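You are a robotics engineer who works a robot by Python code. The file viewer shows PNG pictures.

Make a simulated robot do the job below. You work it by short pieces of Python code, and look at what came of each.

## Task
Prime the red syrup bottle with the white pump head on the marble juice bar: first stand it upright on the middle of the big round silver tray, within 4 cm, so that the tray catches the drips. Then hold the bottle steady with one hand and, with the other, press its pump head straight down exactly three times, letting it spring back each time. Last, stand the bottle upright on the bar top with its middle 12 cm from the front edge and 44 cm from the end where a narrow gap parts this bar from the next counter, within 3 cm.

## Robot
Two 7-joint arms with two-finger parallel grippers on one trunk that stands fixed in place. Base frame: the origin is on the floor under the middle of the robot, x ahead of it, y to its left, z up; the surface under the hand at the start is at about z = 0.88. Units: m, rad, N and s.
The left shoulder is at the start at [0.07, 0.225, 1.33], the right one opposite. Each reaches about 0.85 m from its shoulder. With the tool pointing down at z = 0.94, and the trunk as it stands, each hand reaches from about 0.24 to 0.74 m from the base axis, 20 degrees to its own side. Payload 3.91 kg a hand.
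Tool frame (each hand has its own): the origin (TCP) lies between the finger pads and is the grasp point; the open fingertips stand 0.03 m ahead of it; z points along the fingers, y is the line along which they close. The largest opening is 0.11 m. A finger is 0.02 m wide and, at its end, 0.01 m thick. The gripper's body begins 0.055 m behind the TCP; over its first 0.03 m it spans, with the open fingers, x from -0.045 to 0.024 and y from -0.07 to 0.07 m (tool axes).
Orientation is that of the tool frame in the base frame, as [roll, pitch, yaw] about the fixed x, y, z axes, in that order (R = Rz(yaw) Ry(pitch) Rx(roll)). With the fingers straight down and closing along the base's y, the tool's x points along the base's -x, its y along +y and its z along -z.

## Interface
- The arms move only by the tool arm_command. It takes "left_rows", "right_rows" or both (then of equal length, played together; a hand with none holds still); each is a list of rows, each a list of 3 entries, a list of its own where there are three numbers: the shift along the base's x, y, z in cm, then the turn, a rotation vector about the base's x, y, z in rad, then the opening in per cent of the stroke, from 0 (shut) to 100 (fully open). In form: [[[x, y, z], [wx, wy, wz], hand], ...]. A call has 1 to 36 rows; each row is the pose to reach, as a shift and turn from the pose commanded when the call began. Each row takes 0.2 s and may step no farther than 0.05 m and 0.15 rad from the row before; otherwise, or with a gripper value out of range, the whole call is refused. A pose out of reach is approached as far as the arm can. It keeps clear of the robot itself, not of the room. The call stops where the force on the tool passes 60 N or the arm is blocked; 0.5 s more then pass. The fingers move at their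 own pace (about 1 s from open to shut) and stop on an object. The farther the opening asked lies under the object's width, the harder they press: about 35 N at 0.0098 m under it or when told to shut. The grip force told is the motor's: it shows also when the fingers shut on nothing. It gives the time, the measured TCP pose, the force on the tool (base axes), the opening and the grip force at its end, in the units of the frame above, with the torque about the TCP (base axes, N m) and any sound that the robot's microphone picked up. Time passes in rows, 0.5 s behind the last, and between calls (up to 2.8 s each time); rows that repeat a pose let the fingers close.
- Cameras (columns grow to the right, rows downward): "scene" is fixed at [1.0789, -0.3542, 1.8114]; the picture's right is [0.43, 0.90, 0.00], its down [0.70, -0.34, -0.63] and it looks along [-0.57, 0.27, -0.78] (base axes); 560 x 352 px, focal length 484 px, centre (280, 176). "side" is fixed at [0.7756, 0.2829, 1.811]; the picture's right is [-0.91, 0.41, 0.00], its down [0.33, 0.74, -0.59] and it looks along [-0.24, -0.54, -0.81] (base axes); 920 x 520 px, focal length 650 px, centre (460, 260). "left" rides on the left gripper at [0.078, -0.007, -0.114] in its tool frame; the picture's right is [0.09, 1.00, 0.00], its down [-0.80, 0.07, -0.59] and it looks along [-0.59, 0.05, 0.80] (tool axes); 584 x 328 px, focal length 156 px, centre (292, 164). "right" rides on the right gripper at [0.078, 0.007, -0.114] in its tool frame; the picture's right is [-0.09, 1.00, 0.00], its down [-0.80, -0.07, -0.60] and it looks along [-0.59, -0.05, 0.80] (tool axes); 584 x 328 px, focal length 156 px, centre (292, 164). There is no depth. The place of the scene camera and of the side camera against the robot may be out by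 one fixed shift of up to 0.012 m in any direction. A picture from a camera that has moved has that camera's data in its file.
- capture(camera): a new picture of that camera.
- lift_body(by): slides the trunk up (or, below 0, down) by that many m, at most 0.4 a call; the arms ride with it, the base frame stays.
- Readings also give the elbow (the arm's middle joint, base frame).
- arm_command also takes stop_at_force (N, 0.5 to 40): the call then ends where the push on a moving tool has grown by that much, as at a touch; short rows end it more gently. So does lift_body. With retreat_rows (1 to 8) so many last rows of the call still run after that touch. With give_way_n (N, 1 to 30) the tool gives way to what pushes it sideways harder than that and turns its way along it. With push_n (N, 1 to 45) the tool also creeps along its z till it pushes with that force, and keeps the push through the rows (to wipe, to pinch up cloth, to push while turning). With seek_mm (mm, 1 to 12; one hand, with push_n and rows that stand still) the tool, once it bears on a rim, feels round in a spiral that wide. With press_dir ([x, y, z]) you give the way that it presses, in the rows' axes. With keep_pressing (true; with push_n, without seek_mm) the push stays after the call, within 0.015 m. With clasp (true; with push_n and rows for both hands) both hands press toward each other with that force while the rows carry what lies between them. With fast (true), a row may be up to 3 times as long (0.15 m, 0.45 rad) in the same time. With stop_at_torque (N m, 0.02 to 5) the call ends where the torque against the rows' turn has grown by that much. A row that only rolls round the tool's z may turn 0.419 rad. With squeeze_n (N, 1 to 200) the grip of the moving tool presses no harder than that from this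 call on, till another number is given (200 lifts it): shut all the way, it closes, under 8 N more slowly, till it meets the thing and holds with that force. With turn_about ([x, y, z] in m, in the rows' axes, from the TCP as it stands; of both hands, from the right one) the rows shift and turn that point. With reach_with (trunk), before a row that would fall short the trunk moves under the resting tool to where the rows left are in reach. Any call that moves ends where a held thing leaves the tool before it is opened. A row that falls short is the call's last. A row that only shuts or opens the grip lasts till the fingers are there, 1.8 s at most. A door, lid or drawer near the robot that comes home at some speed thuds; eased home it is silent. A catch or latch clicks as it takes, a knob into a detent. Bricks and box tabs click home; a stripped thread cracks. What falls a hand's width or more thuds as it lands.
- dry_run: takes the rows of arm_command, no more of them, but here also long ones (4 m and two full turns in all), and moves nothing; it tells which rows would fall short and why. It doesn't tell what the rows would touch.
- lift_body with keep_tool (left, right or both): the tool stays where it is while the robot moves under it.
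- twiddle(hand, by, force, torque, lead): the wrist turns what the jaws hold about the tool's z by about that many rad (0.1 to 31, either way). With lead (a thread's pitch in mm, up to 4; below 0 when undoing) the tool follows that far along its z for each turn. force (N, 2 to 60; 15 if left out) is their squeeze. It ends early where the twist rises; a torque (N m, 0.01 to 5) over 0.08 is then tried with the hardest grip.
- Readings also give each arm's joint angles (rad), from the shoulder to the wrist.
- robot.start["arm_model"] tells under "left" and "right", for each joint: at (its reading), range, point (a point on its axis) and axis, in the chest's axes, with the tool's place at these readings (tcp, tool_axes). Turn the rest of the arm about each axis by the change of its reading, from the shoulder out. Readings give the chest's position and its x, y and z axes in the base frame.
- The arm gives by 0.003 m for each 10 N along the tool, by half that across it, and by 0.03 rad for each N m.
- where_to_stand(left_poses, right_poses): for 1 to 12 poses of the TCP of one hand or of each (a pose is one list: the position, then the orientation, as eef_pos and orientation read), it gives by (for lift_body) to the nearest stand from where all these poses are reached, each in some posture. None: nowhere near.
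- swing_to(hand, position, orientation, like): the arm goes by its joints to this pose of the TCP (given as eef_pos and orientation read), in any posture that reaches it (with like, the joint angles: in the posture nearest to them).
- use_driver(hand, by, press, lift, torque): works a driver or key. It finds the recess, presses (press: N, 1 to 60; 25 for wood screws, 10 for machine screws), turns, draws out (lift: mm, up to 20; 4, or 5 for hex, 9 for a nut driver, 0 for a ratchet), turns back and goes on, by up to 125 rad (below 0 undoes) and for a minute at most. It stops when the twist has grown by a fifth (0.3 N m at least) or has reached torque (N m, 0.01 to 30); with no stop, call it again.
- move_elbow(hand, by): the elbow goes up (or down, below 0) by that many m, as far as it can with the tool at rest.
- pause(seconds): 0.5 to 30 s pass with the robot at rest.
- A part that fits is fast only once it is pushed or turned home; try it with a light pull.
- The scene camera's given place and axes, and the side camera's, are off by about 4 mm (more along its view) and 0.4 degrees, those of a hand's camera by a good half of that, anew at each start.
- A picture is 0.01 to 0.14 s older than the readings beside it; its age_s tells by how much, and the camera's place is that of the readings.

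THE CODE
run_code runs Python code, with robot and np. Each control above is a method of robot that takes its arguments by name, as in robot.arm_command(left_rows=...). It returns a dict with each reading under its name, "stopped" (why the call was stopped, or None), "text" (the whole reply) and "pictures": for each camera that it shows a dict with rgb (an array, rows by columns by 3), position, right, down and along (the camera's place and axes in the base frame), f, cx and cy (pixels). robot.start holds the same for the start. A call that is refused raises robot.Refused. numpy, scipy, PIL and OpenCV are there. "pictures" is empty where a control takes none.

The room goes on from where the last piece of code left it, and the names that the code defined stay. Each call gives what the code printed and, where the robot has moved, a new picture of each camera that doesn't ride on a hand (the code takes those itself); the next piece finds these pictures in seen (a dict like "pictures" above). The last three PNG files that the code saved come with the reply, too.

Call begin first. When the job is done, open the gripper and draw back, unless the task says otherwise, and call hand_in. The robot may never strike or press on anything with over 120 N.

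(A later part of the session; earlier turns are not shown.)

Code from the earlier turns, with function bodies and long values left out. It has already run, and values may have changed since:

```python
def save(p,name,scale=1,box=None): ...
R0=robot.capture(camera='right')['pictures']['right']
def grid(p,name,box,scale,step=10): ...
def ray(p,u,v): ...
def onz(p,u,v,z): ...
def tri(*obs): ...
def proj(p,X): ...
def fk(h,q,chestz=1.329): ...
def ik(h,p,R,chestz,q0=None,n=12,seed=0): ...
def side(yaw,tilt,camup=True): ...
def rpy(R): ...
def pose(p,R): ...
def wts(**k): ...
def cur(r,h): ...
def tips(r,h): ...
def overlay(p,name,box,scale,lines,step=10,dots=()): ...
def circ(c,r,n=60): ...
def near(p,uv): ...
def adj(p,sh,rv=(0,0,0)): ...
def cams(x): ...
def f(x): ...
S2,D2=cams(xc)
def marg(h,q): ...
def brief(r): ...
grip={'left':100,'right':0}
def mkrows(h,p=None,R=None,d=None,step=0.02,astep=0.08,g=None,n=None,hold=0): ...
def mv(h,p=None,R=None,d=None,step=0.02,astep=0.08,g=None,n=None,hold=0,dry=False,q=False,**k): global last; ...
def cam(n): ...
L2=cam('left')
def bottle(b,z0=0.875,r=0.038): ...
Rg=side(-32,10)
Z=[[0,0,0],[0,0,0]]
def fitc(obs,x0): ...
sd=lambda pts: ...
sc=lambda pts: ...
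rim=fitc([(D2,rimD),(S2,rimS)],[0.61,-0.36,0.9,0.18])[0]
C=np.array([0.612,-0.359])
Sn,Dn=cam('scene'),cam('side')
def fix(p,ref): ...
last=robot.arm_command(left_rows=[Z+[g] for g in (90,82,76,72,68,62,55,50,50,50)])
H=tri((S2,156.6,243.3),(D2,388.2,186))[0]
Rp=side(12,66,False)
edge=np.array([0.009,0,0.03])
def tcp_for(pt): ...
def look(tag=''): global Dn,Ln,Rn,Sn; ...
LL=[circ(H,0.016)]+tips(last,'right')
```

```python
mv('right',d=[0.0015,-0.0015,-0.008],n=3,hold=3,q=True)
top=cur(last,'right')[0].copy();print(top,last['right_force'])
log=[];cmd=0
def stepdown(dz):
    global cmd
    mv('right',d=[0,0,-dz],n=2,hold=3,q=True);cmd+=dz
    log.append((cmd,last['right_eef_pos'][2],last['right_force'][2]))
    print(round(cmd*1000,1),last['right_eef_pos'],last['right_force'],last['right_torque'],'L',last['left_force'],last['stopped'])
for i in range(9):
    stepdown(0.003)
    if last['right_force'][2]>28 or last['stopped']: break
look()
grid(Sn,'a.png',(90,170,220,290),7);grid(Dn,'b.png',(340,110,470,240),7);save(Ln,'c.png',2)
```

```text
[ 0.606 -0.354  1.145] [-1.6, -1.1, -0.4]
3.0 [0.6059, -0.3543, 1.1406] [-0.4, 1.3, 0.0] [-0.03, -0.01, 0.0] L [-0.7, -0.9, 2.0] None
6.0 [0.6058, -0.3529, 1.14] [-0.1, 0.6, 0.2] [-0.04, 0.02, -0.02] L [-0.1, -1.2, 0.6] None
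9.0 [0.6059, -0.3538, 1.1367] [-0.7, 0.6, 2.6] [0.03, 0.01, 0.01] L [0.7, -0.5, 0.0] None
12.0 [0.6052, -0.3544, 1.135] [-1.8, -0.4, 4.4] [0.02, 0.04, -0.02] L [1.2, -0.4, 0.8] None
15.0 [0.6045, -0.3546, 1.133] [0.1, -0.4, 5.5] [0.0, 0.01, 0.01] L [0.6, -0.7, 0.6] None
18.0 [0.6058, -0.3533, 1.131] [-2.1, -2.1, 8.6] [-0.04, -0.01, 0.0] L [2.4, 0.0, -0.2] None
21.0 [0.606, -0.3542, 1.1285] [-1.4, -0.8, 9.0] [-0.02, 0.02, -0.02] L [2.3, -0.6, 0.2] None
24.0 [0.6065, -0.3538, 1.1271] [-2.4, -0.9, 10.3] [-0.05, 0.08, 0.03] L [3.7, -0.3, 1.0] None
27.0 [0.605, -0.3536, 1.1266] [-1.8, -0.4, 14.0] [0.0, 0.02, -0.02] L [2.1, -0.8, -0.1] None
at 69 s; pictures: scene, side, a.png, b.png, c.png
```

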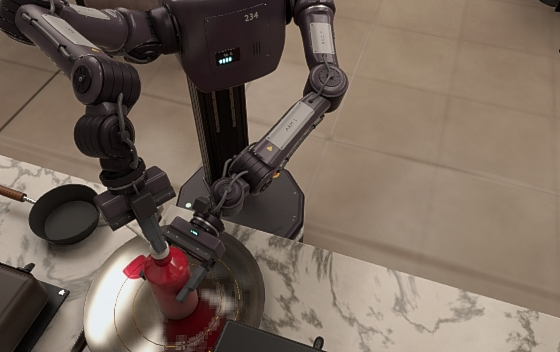

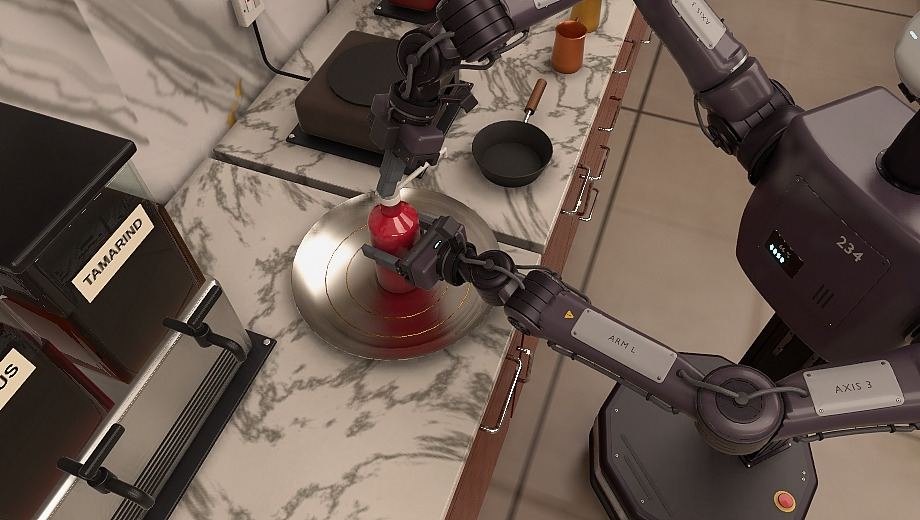

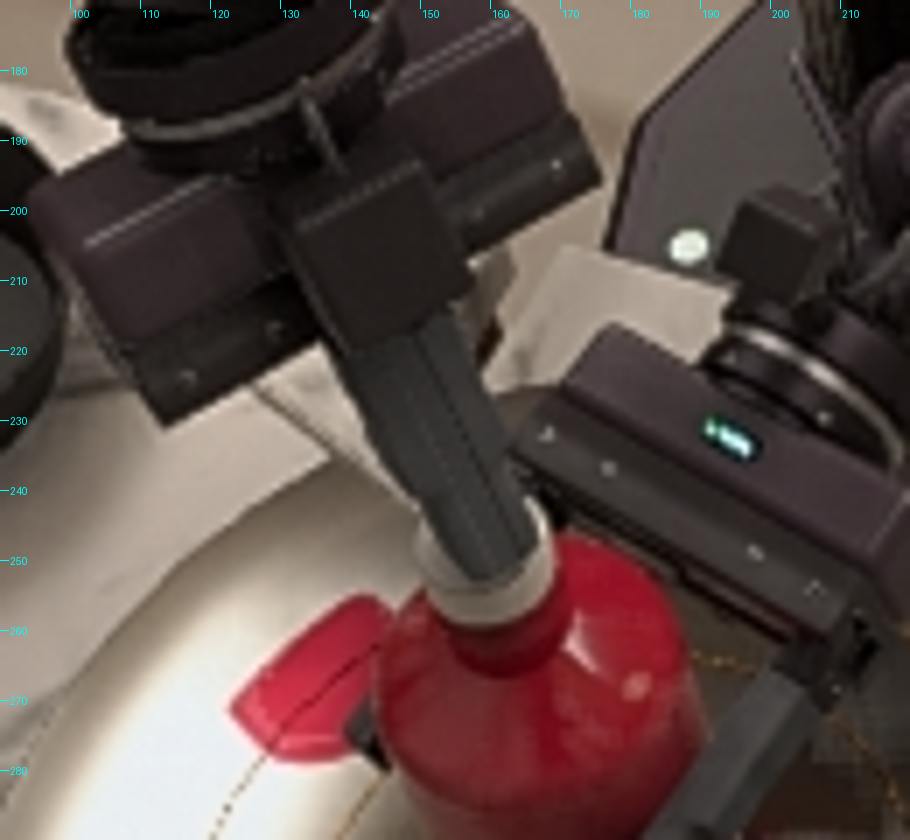

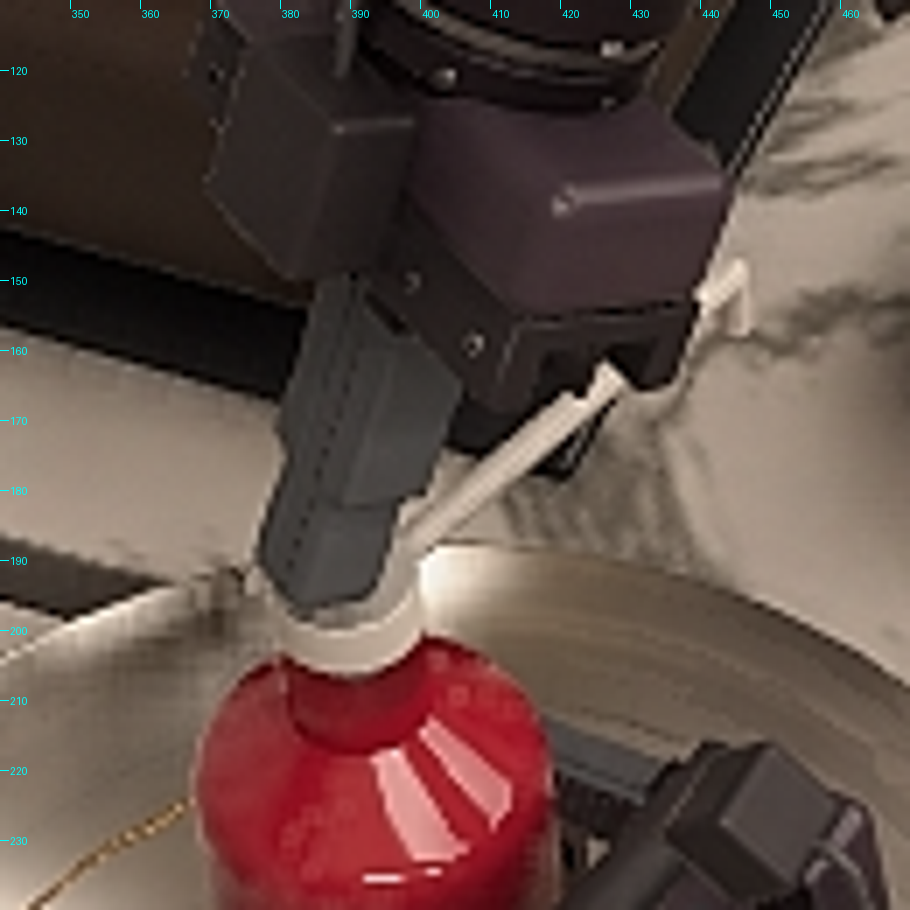

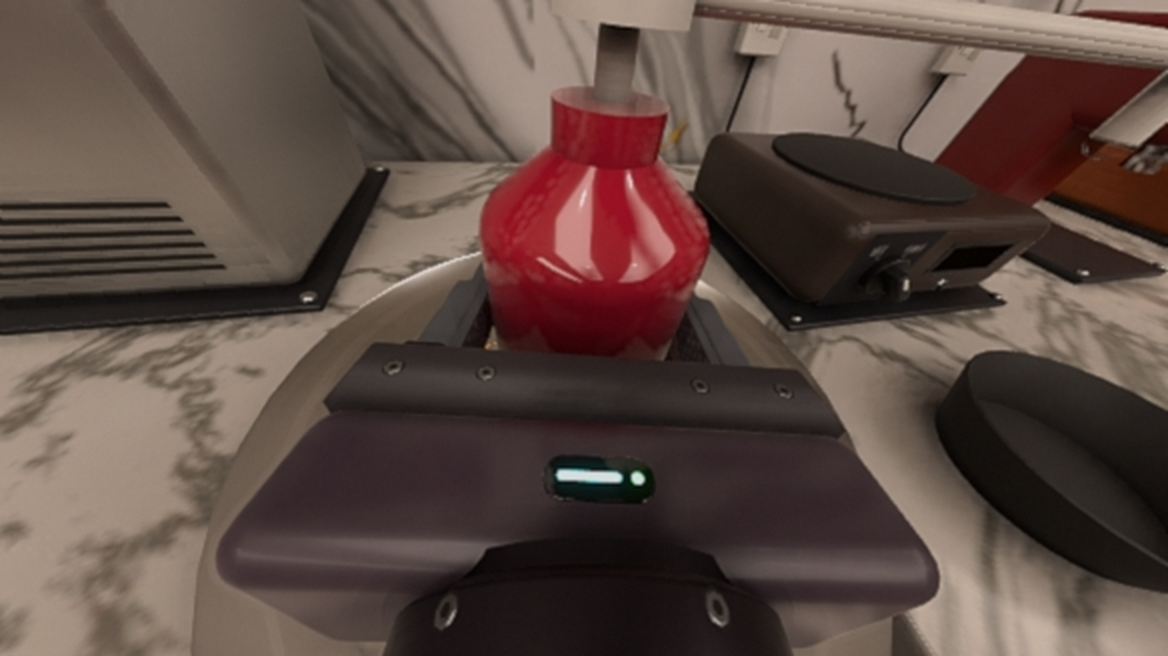

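```python
for i in range(4):
    stepdown(0.0025)
    if last['right_force'][2]>24 or last['stopped']: break
look()
grid(Sn,'a.png',(70,190,280,352),5);grid(Ln,'c.png',(240,0,400,120),6)
```

```text
29.5 [0.605, -0.3536, 1.1266] [-3.2, 0.2, 19.8] [0.04, 0.02, -0.01] L [3.8, -1.7, -0.1] None
32.0 [0.6048, -0.3534, 1.1265] [-3.0, -1.8, 23.0] [-0.05, -0.01, -0.01] L [3.8, -0.8, 0.1] None
34.5 [0.6047, -0.3533, 1.1265] [-2.0, -2.4, 26.7] [0.0, -0.05, 0.0] L [3.7, -1.4, -0.1] None
at 72 s; pictures: scene, side, a.png, c.png
```

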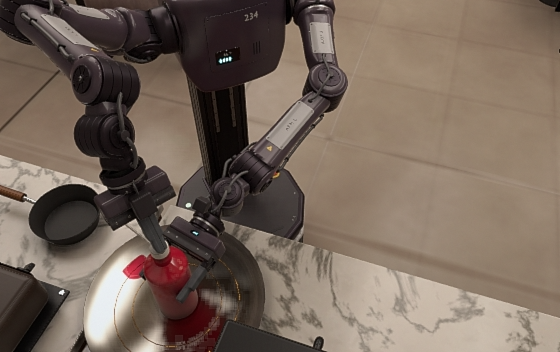

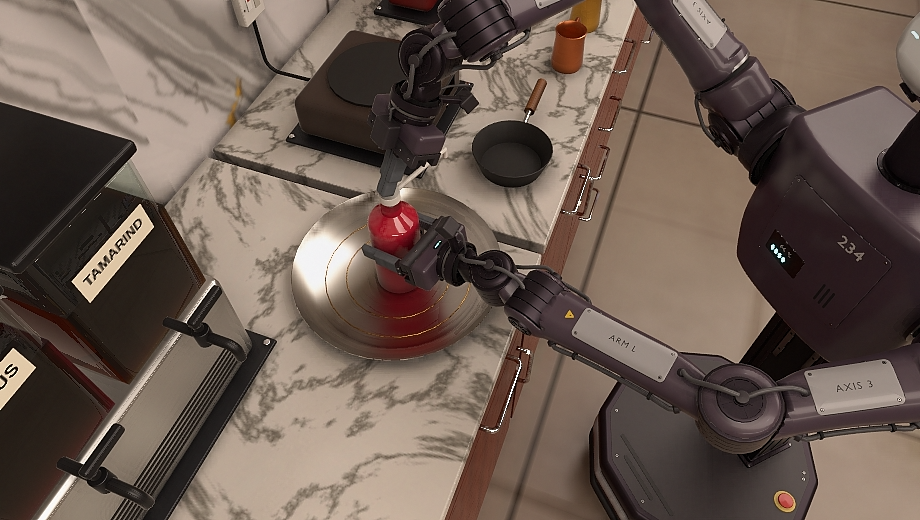

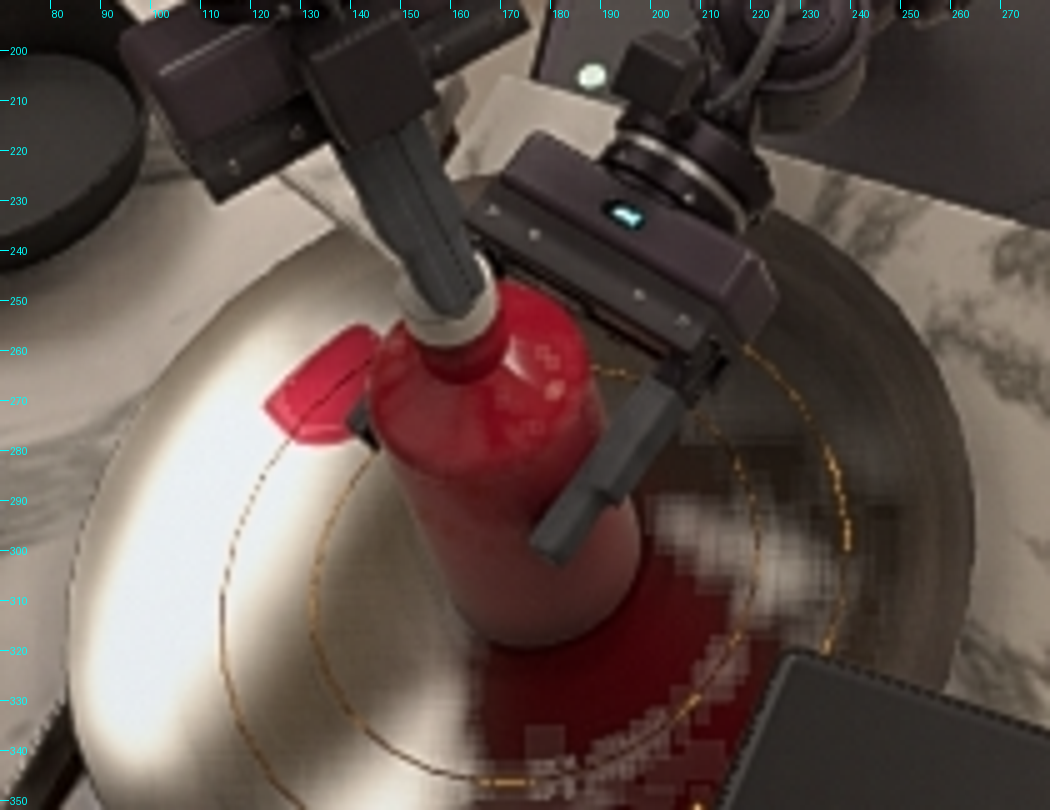

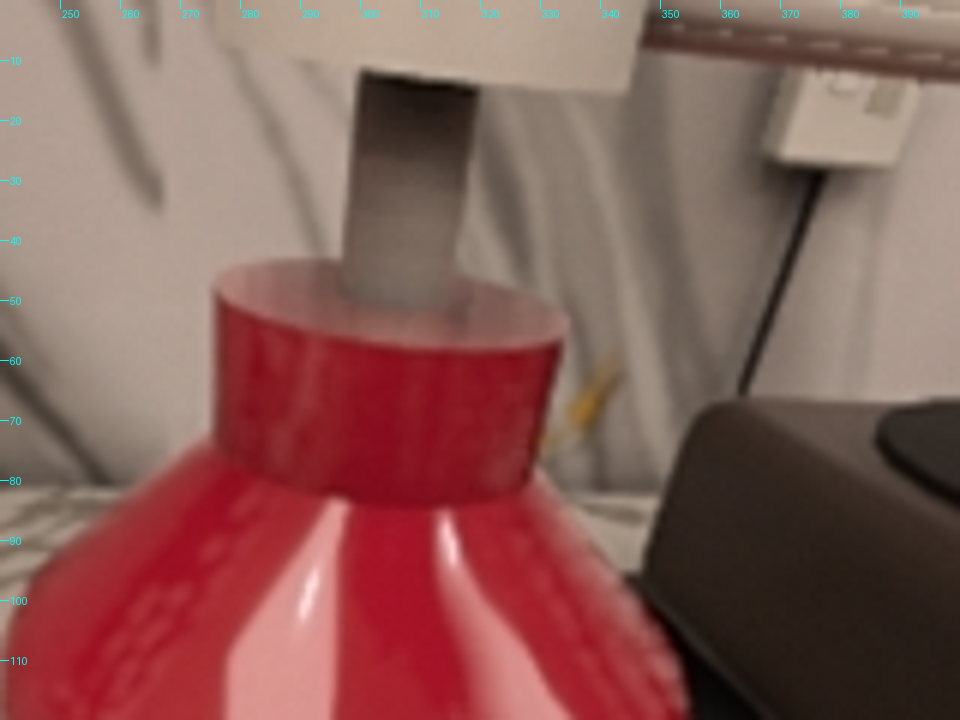

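```python
mv('right',d=[0,0,cmd+0.003],n=8,hold=5)
look()
overlay(Dn,'b.png',(340,110,470,240),7,[circ(H,0.016)]);grid(Ln,'c.png',(240,0,400,120),6)
```

```text
stopped: None t 74.5
left [0.6099, -0.3533, 0.9887] [3.141, -1.396, -1.013] F [-0.7, 1.5, 0.9] T [0.02, 0.01, 0.04] op 0.0787 34.4 q [1.295, -0.264, -1.534, 0.883, -0.049, -0.155, -1.827] el [0.3421, 0.1291, 1.0641]
right [0.6064, -0.3541, 1.1485] [-3.139, 0.414, -2.929] F [0.0, -0.2, -0.5] T [0.0, 0.0, -0.02] op 0.0 27.5 q [-0.517, 2.457, 0.62, 1.354, -1.122, 0.644, 1.957] el [0.2036, -0.4069, 1.3401]
chest [0.0048, -0.003, 1.142]
at 75 s; pictures: scene, side, b.png, c.png
```

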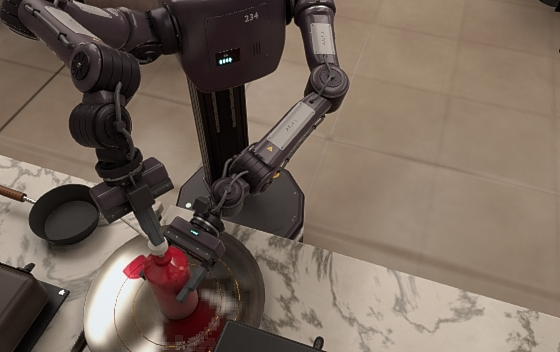

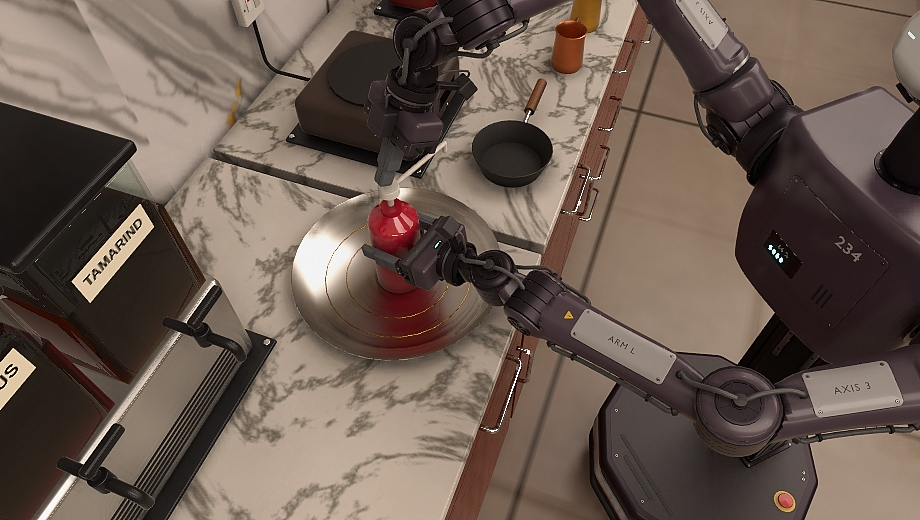

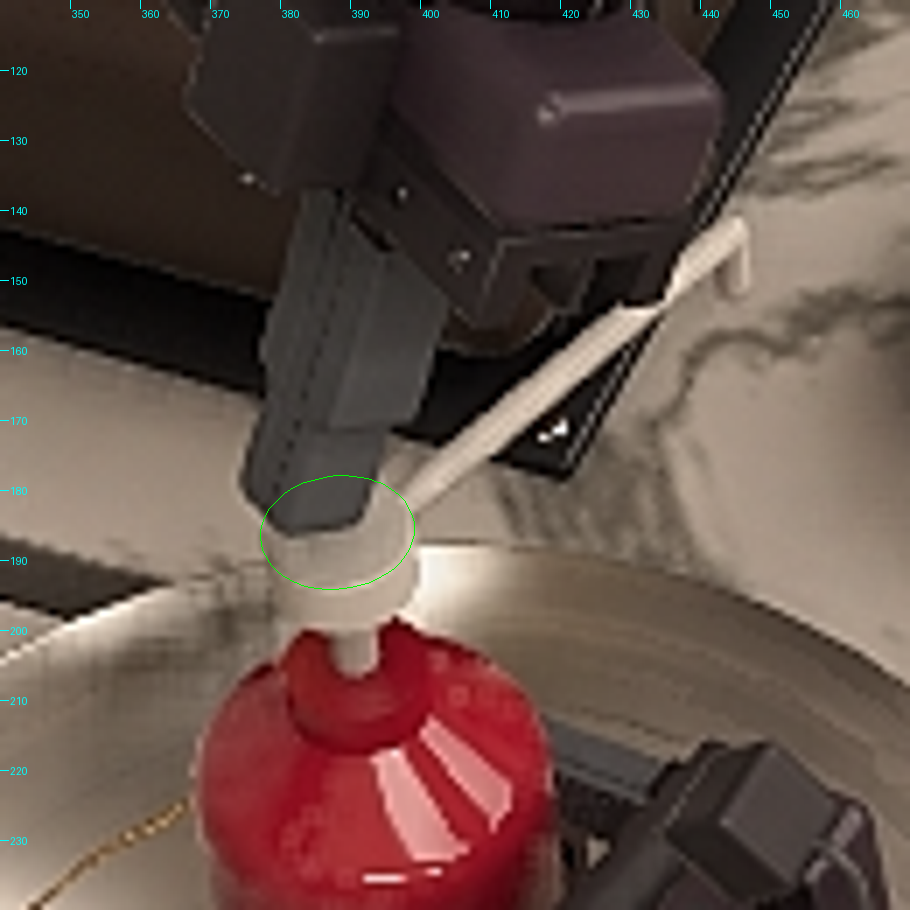

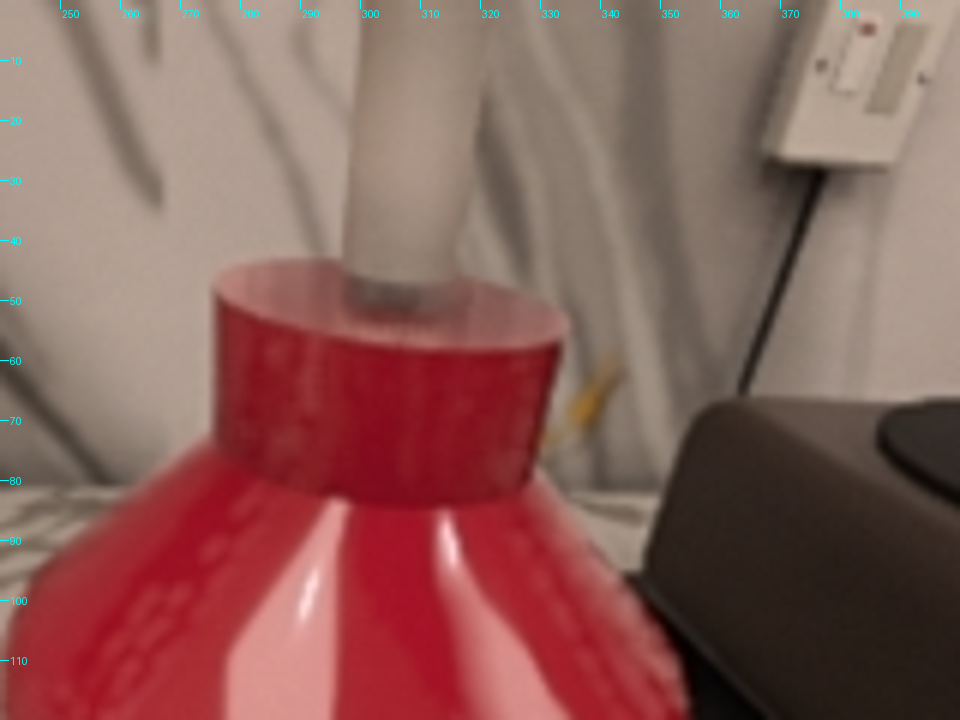

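```python
def press():
    global Ld
    mv('right',d=[0,0,-0.034],n=12,hold=3)
    Ld=cam('left')
    mv('right',d=[0,0,0.034],n=8,hold=6)
    look()
    a=np.hstack([np.asarray(Ld['rgb'])[:120,240:400],np.asarray(Ln['rgb'])[:120,240:400]]);save(a,'c.png',4)
    overlay(Dn,'b.png',(340,110,470,240),6,[circ(H,0.016)]);grid(Sn,'a.png',(70,190,280,352),4)
press()
```

```text
stopped: None t 77.6
left [0.6099, -0.3531, 0.9886] [3.136, -1.394, -1.008] F [2.8, -1.0, -0.7] T [-0.04, 0.03, -0.02] op 0.0787 34.5 q [1.293, -0.271, -1.532, 0.866, -0.049, -0.145, -1.826] el [0.3419, 0.1267, 1.0641]
right [0.6057, -0.3543, 1.1274] [-3.133, 0.429, -2.927] F [-3.6, -3.0, 21.7] T [-0.04, 0.01, 0.01] op 0.0 27.7 q [-0.55, 2.403, 0.649, 1.407, -1.103, 0.567, 1.974] el [0.2044, -0.4166, 1.329]
chest [0.0036, -0.0026, 1.1415]
stopped: None t 80.5
left [0.6099, -0.3533, 0.9887] [-3.139, -1.396, -1.016] F [-0.5, 1.7, 0.8] T [0.03, -0.03, 0.06] op 0.0787 34.7 q [1.295, -0.264, -1.532, 0.883, -0.049, -0.157, -1.827] el [0.3436, 0.1277, 1.0619]
right [0.6056, -0.3541, 1.1499] [-3.14, 0.415, -2.931] F [1.0, -0.9, -0.8] T [-0.01, -0.02, 0.02] op 0.0 27.2 q [-0.527, 2.45, 0.641, 1.346, -1.143, 0.635, 1.943] el [0.2061, -0.4072, 1.3416]
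chest [0.0058, -0.0029, 1.1406]
at 81 s; pictures: scene, side, c.png, b.png, a.png
```

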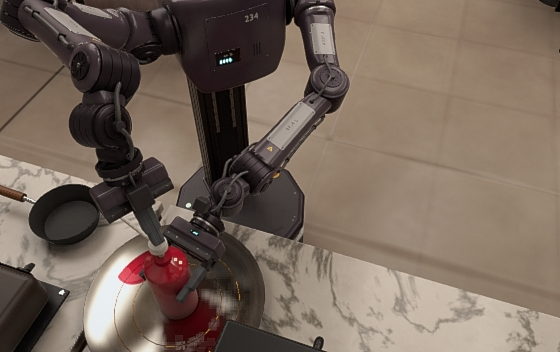

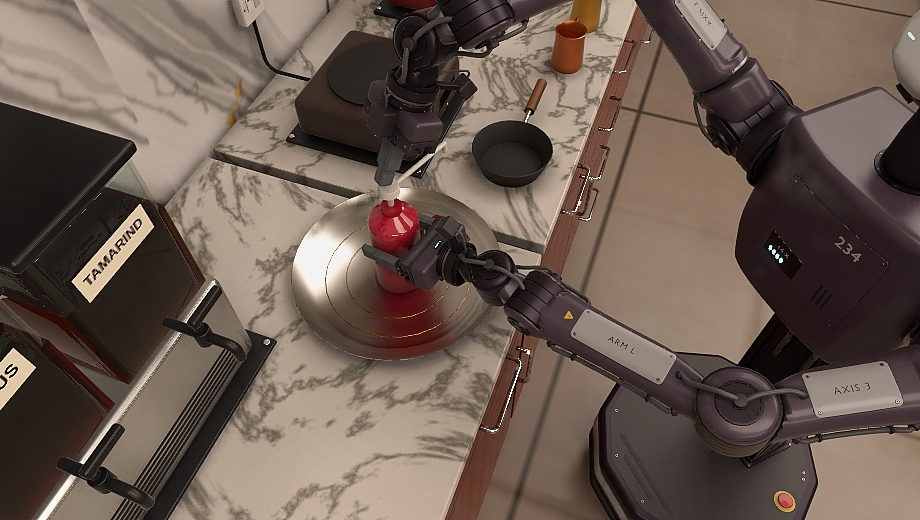

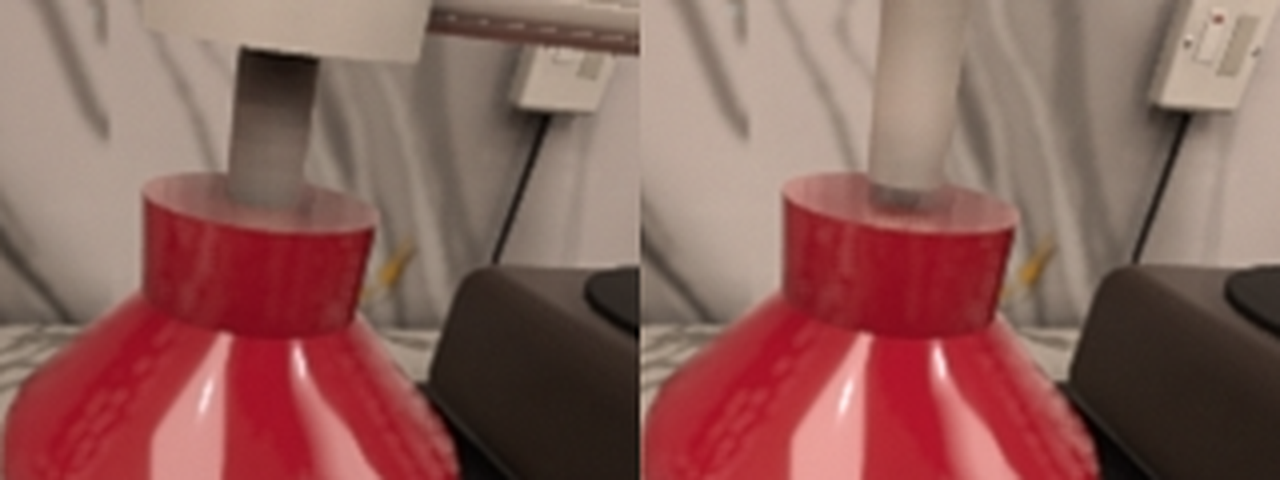

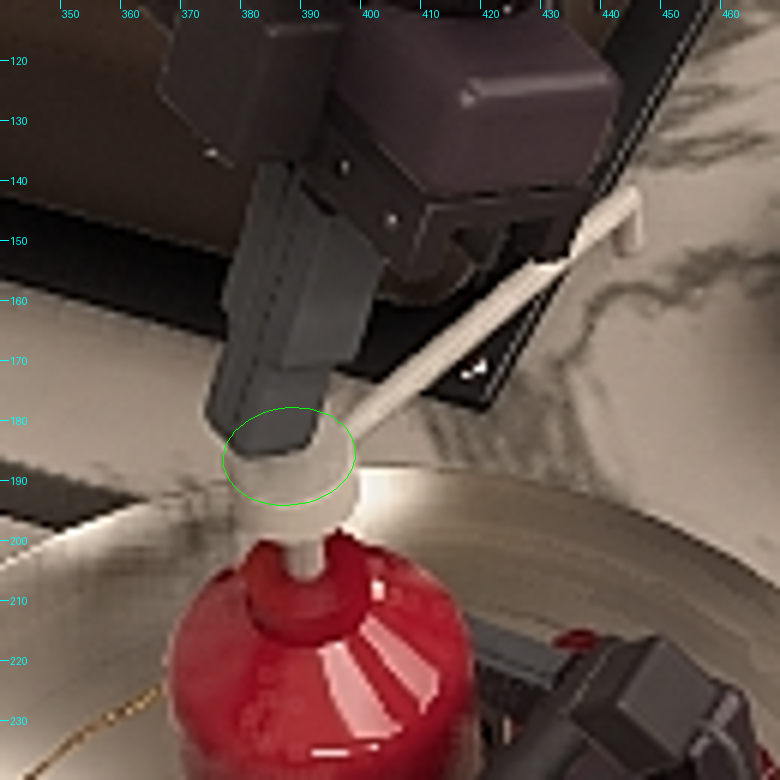

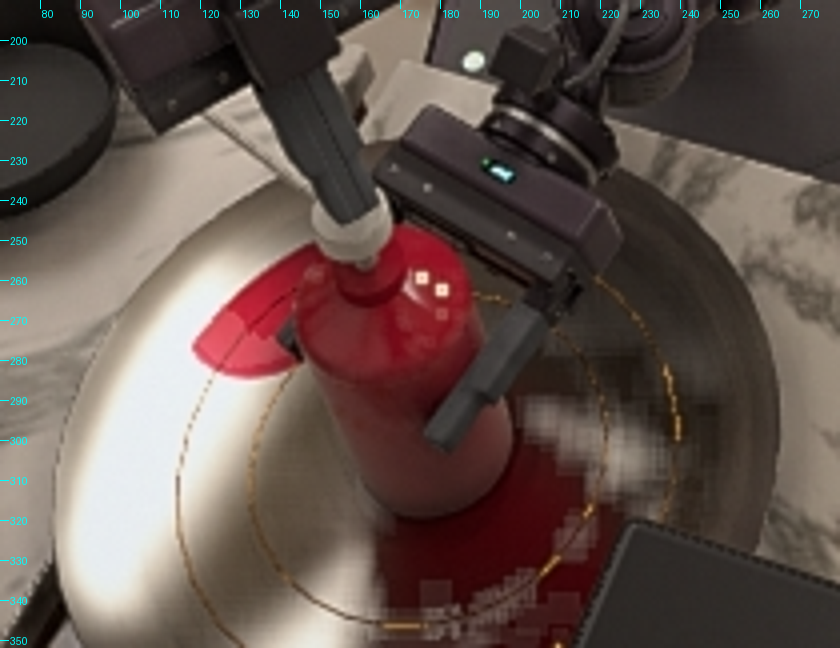

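```python
press()
```

```text
stopped: None t 83.7
left [0.6086, -0.3526, 0.989] [3.14, -1.397, -1.014] F [4.0, -1.7, -0.3] T [0.01, 0.02, -0.01] op 0.0787 35.0 q [1.293, -0.269, -1.534, 0.867, -0.049, -0.147, -1.827] el [0.3415, 0.1264, 1.0664]
right [0.6055, -0.353, 1.1256] [-3.134, 0.435, -2.929] F [-0.4, -3.0, 22.9] T [-0.05, -0.06, -0.02] op 0.0 27.2 q [-0.546, 2.4, 0.648, 1.412, -1.096, 0.562, 1.977] el [0.2035, -0.4177, 1.3268]
chest [0.003, -0.0017, 1.1405]
stopped: None t 86.7
left [0.6086, -0.3528, 0.9891] [-3.141, -1.394, -1.015] F [-0.2, 2.1, 1.0] T [-0.01, 0.03, -0.07] op 0.0787 34.7 q [1.295, -0.262, -1.532, 0.885, -0.049, -0.157, -1.827] el [0.3425, 0.1284, 1.0629]
right [0.6057, -0.354, 1.1466] [-3.138, 0.416, -2.929] F [0.6, -0.2, 0.8] T [0.01, 0.02, 0.01] op 0.0 27.0 q [-0.525, 2.449, 0.637, 1.349, -1.14, 0.635, 1.946] el [0.2041, -0.4044, 1.3379]
chest [0.0059, -0.0027, 1.1417]
at 87 s; pictures: scene, side, c.png, b.png, a.png
```

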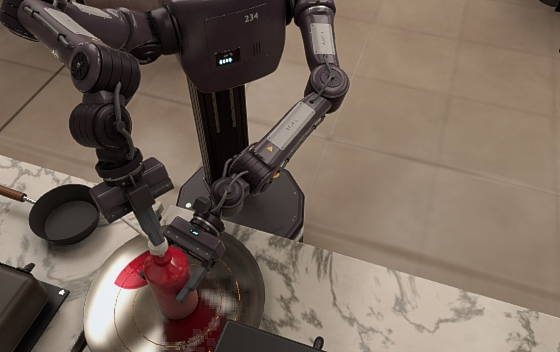

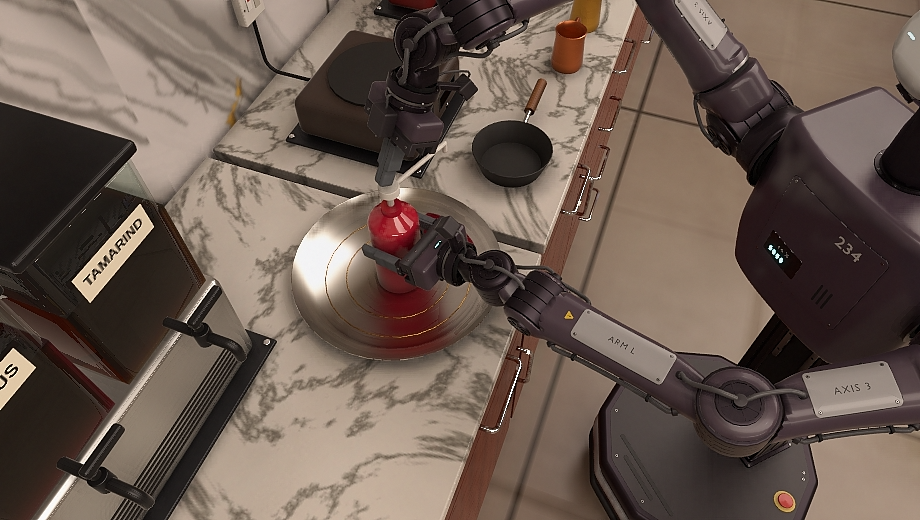

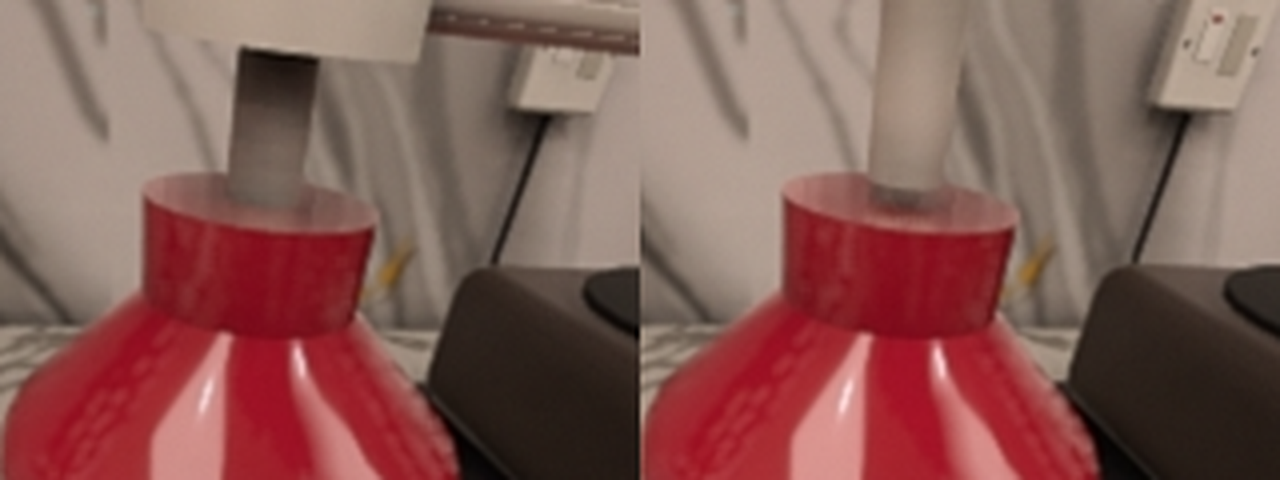

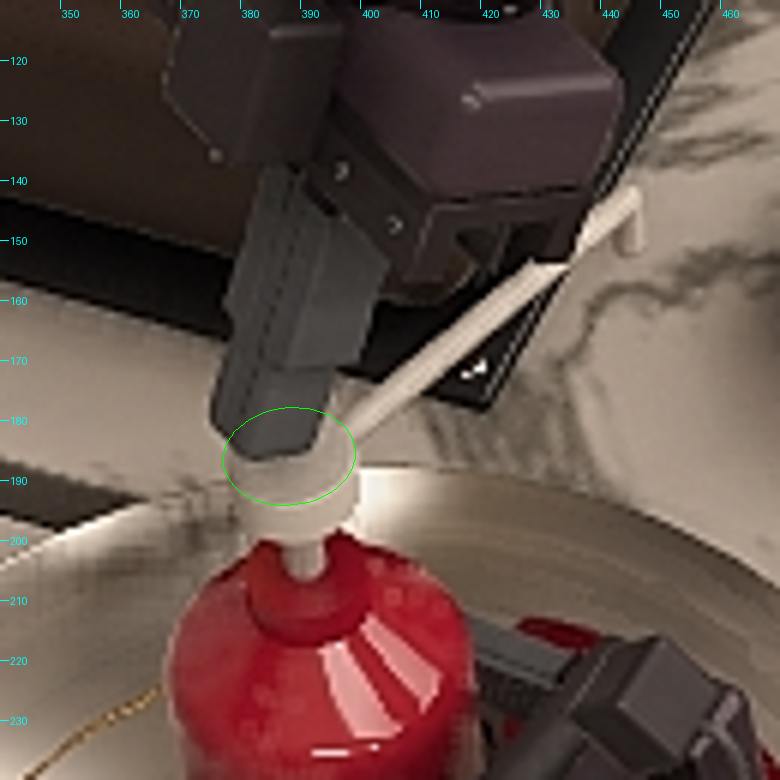

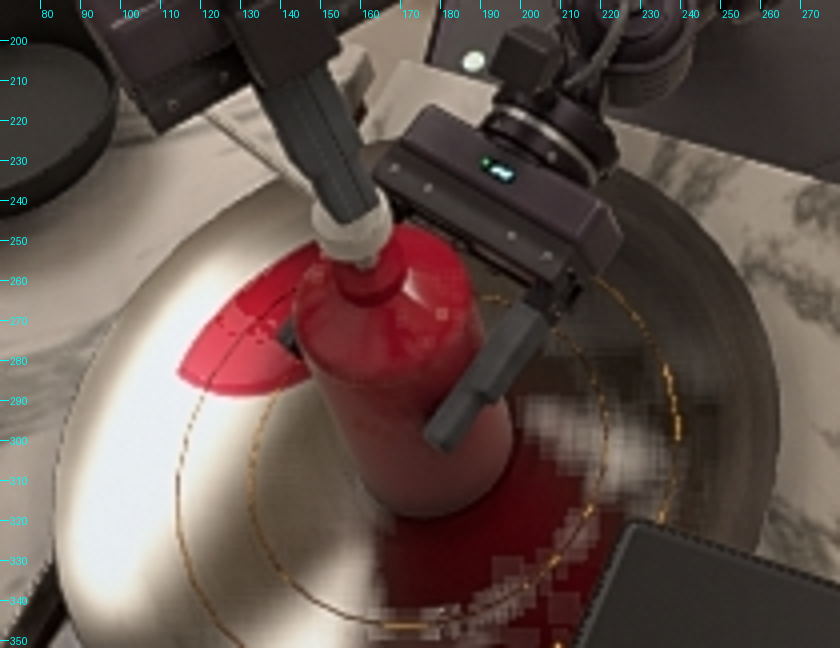

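```python
mv('right',d=[-0.005,0,0.03],n=4,q=True)
mv('right',[0.47,-0.42,1.26],side(5,48,False),step=0.015,astep=0.05)
last=robot.pause(seconds=4)
z0=0.877
fr=np.array([onz(S2,u,v,z0)[:2] for u,v in[(170.5,205.3),(209,215.8),(239,224.2),(298,241.8),(420,277),(559,315.5)]]+[onz(D2,u,v,z0)[:2] for u,v in[(540,254.3),(510,331),(492.3,381),(462.5,461),(441,519)]])
en=np.array([onz(D2,u,v,z0)[:2] for u,v in[(540,254.3),(498,241.3),(351,197.7),(211.5,157.3)]]+[onz(S2,u,v,z0)[:2] for u,v in[(170.5,205.3),(157.5,227)]])
def line(P):
    m=P.mean(0);v=np.linalg.svd(P-m)[2][0];v*=np.sign(v[0]);return m,v,((P-m)@[-v[1],v[0]])*1000
m1,e,r1=line(fr);m2,nn,r2=line(en);print(e,np.degrees(np.arctan2(e[1],e[0])),r1,nn,np.degrees(np.arctan2(nn[1],nn[0])),r2)
s=np.linalg.solve(np.c_[e,-nn],m2-m1);K=m1+s[0]*e;nrm=np.array([e[1],-e[0]]);F=K+0.44*e+0.12*nrm;print('corner',K,'target',F)
ed=[[[*K,z0],[*(K+0.9*e),z0]],[[*K,z0],[*(K+0.65*nrm),z0]],circ([*F,z0],0.0395)]
overlay(D2,'a.png',(180,130,600,520),2.5,ed,step=50);overlay(L2,'b.png',(0,0,584,328),2.2,ed,step=50);overlay(R0,'c.png',(180,20,450,220),4,ed,step=50)
```

```text
stopped: None t 90.9
left [0.6087, -0.3529, 0.9891] [-3.141, -1.394, -1.017] F [0.3, 1.5, 1.3] T [-0.01, 0.04, -0.05] op 0.0787 35.2 q [1.295, -0.265, -1.534, 0.876, -0.049, -0.15, -1.827] el [0.3438, 0.1279, 1.0637]
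right [0.4682, -0.4191, 1.2604] [3.14, 0.734, -3.059] F [0.0, 0.0, 0.1] T [-0.02, 0.0, 0.02] op 0.0 27.2 q [0.305, 2.152, 0.309, 1.761, -1.251, 0.524, 1.997] el [0.0347, -0.4711, 1.3062]
chest [0.0041, -0.0033, 1.1407]
[0.704 0.71 ] 45.24625478691856 [-0.27   1.046  1.484 -0.377 -1.118  1.71   1.096 -1.588 -0.408 -0.747 -0.828] [ 0.701 -0.713] -45.4851341771441 [-0.392 -1.539 -1.508  0.863  1.136  1.44 ]
corner [ 0.367 -0.295] target [ 0.762 -0.067]
at 95 s; pictures: scene, side, a.png, b.png, c.png
```

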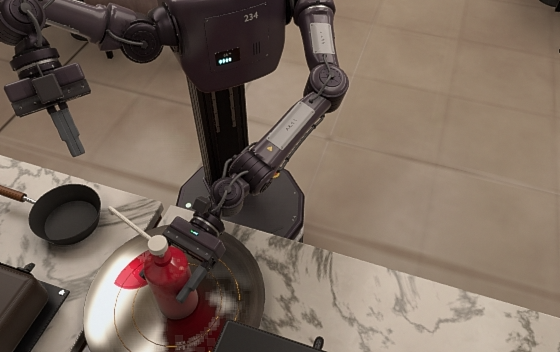

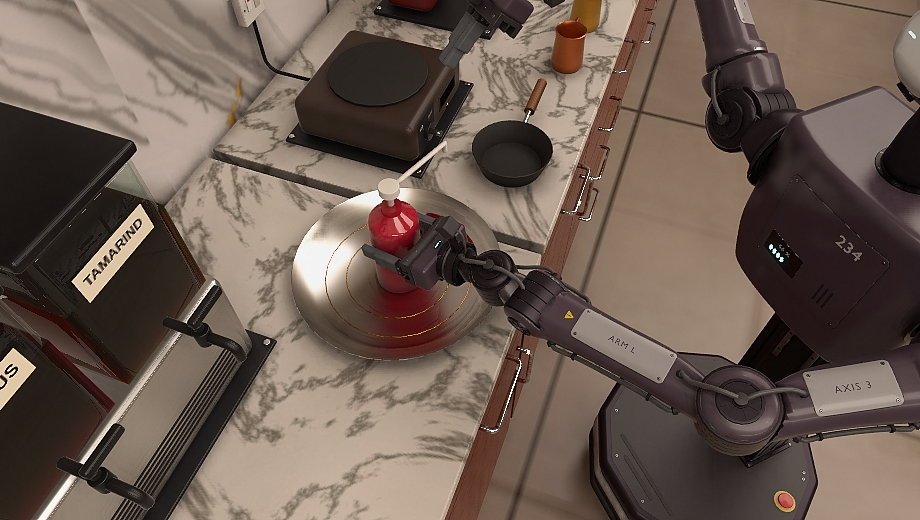

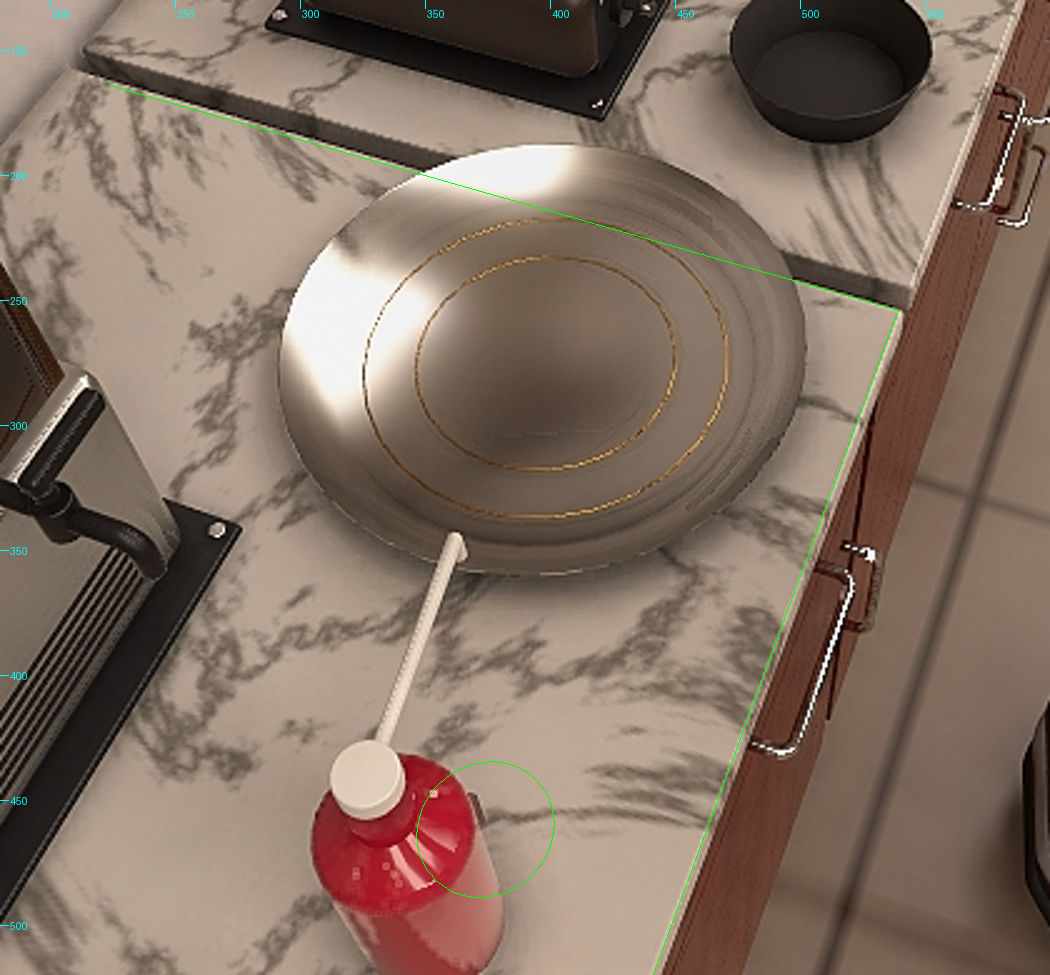

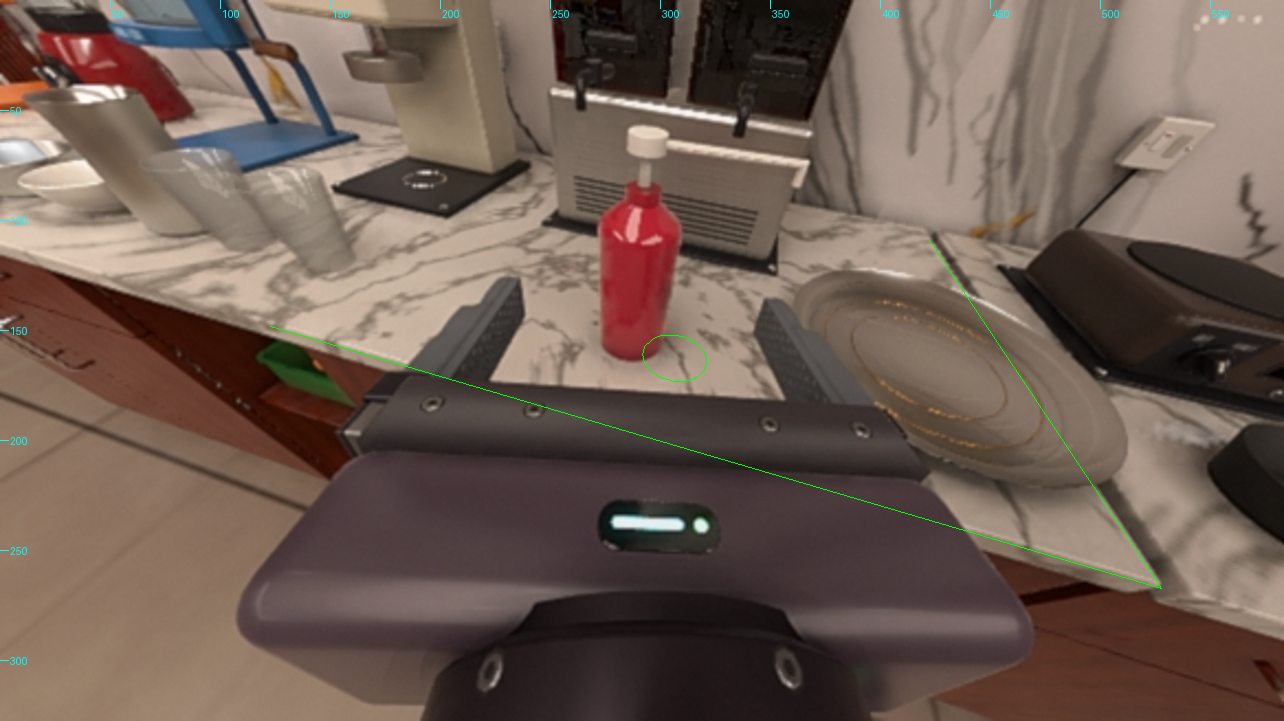

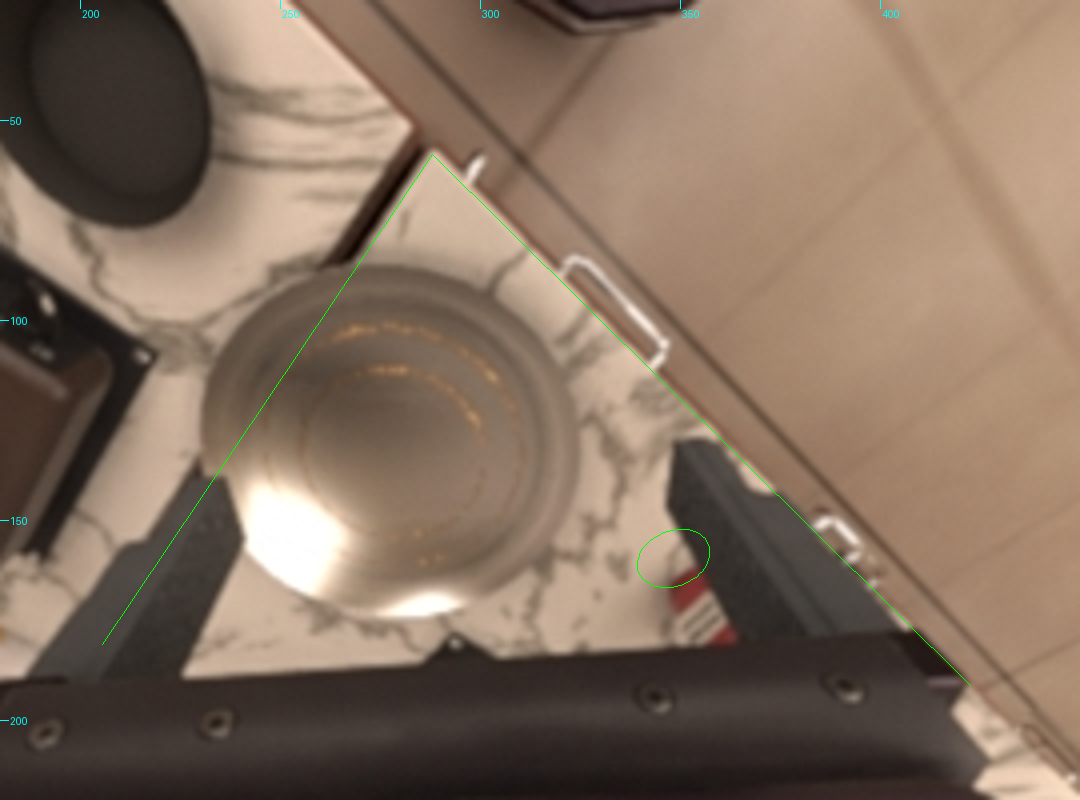

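```python
F=np.array([0.761,-0.067])
p0=cur(last,'left')[0]
mv('left',d=[0,0,0.057],step=0.006,hold=2)
fp=np.r_[F-0.001*Rg[:2,2],1.045]
t=mv('left',fp,Rg,dry=True,step=0.011)
if 'every row' in t and last['left_force'][2]<-8: mv('left',fp,Rg,step=0.011,hold=2)
L7=cam('left');save(L7,'l.png',2)
```

```text
stopped: None t 98.1
left [0.6087, -0.3532, 1.0443] [3.139, -1.395, -1.013] F [-0.2, -0.6, -11.3] T [0.03, 0.0, 0.01] op 0.0787 34.5 q [1.386, -0.239, -1.466, 0.949, -0.143, -0.195, -1.778] el [0.3547, 0.1369, 1.0919]
right [0.4688, -0.4195, 1.2606] [3.141, 0.731, -3.059] F [-0.6, -0.4, 0.3] T [0.0, -0.02, 0.0] op 0.0 27.2 q [0.307, 2.154, 0.312, 1.761, -1.253, 0.525, 1.998] el [0.0383, -0.4733, 1.3071]
chest [0.0042, -0.0044, 1.1419]
every row is in reach
stopped: None t 104.6
left [0.7607, -0.067, 1.0465] [3.077, -1.396, -0.498] F [-0.9, -1.7, -9.5] T [-0.26, 0.15, 0.0] op 0.0787 35.5 q [1.368, 0.325, -1.405, 1.223, -0.131, -0.347, -1.73] el [0.3545, 0.3022, 1.0869]
right [0.4688, -0.4194, 1.2605] [3.141, 0.731, -3.059] F [-0.5, 0.4, -0.1] T [-0.02, 0.01, 0.02] op 0.0 27.5 q [0.311, 2.15, 0.307, 1.759, -1.255, 0.524, 1.993] el [0.0375, -0.4714, 1.3105]
chest [0.006, -0.0021, 1.1413]
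at 105 s; pictures: scene, side, l.png
```

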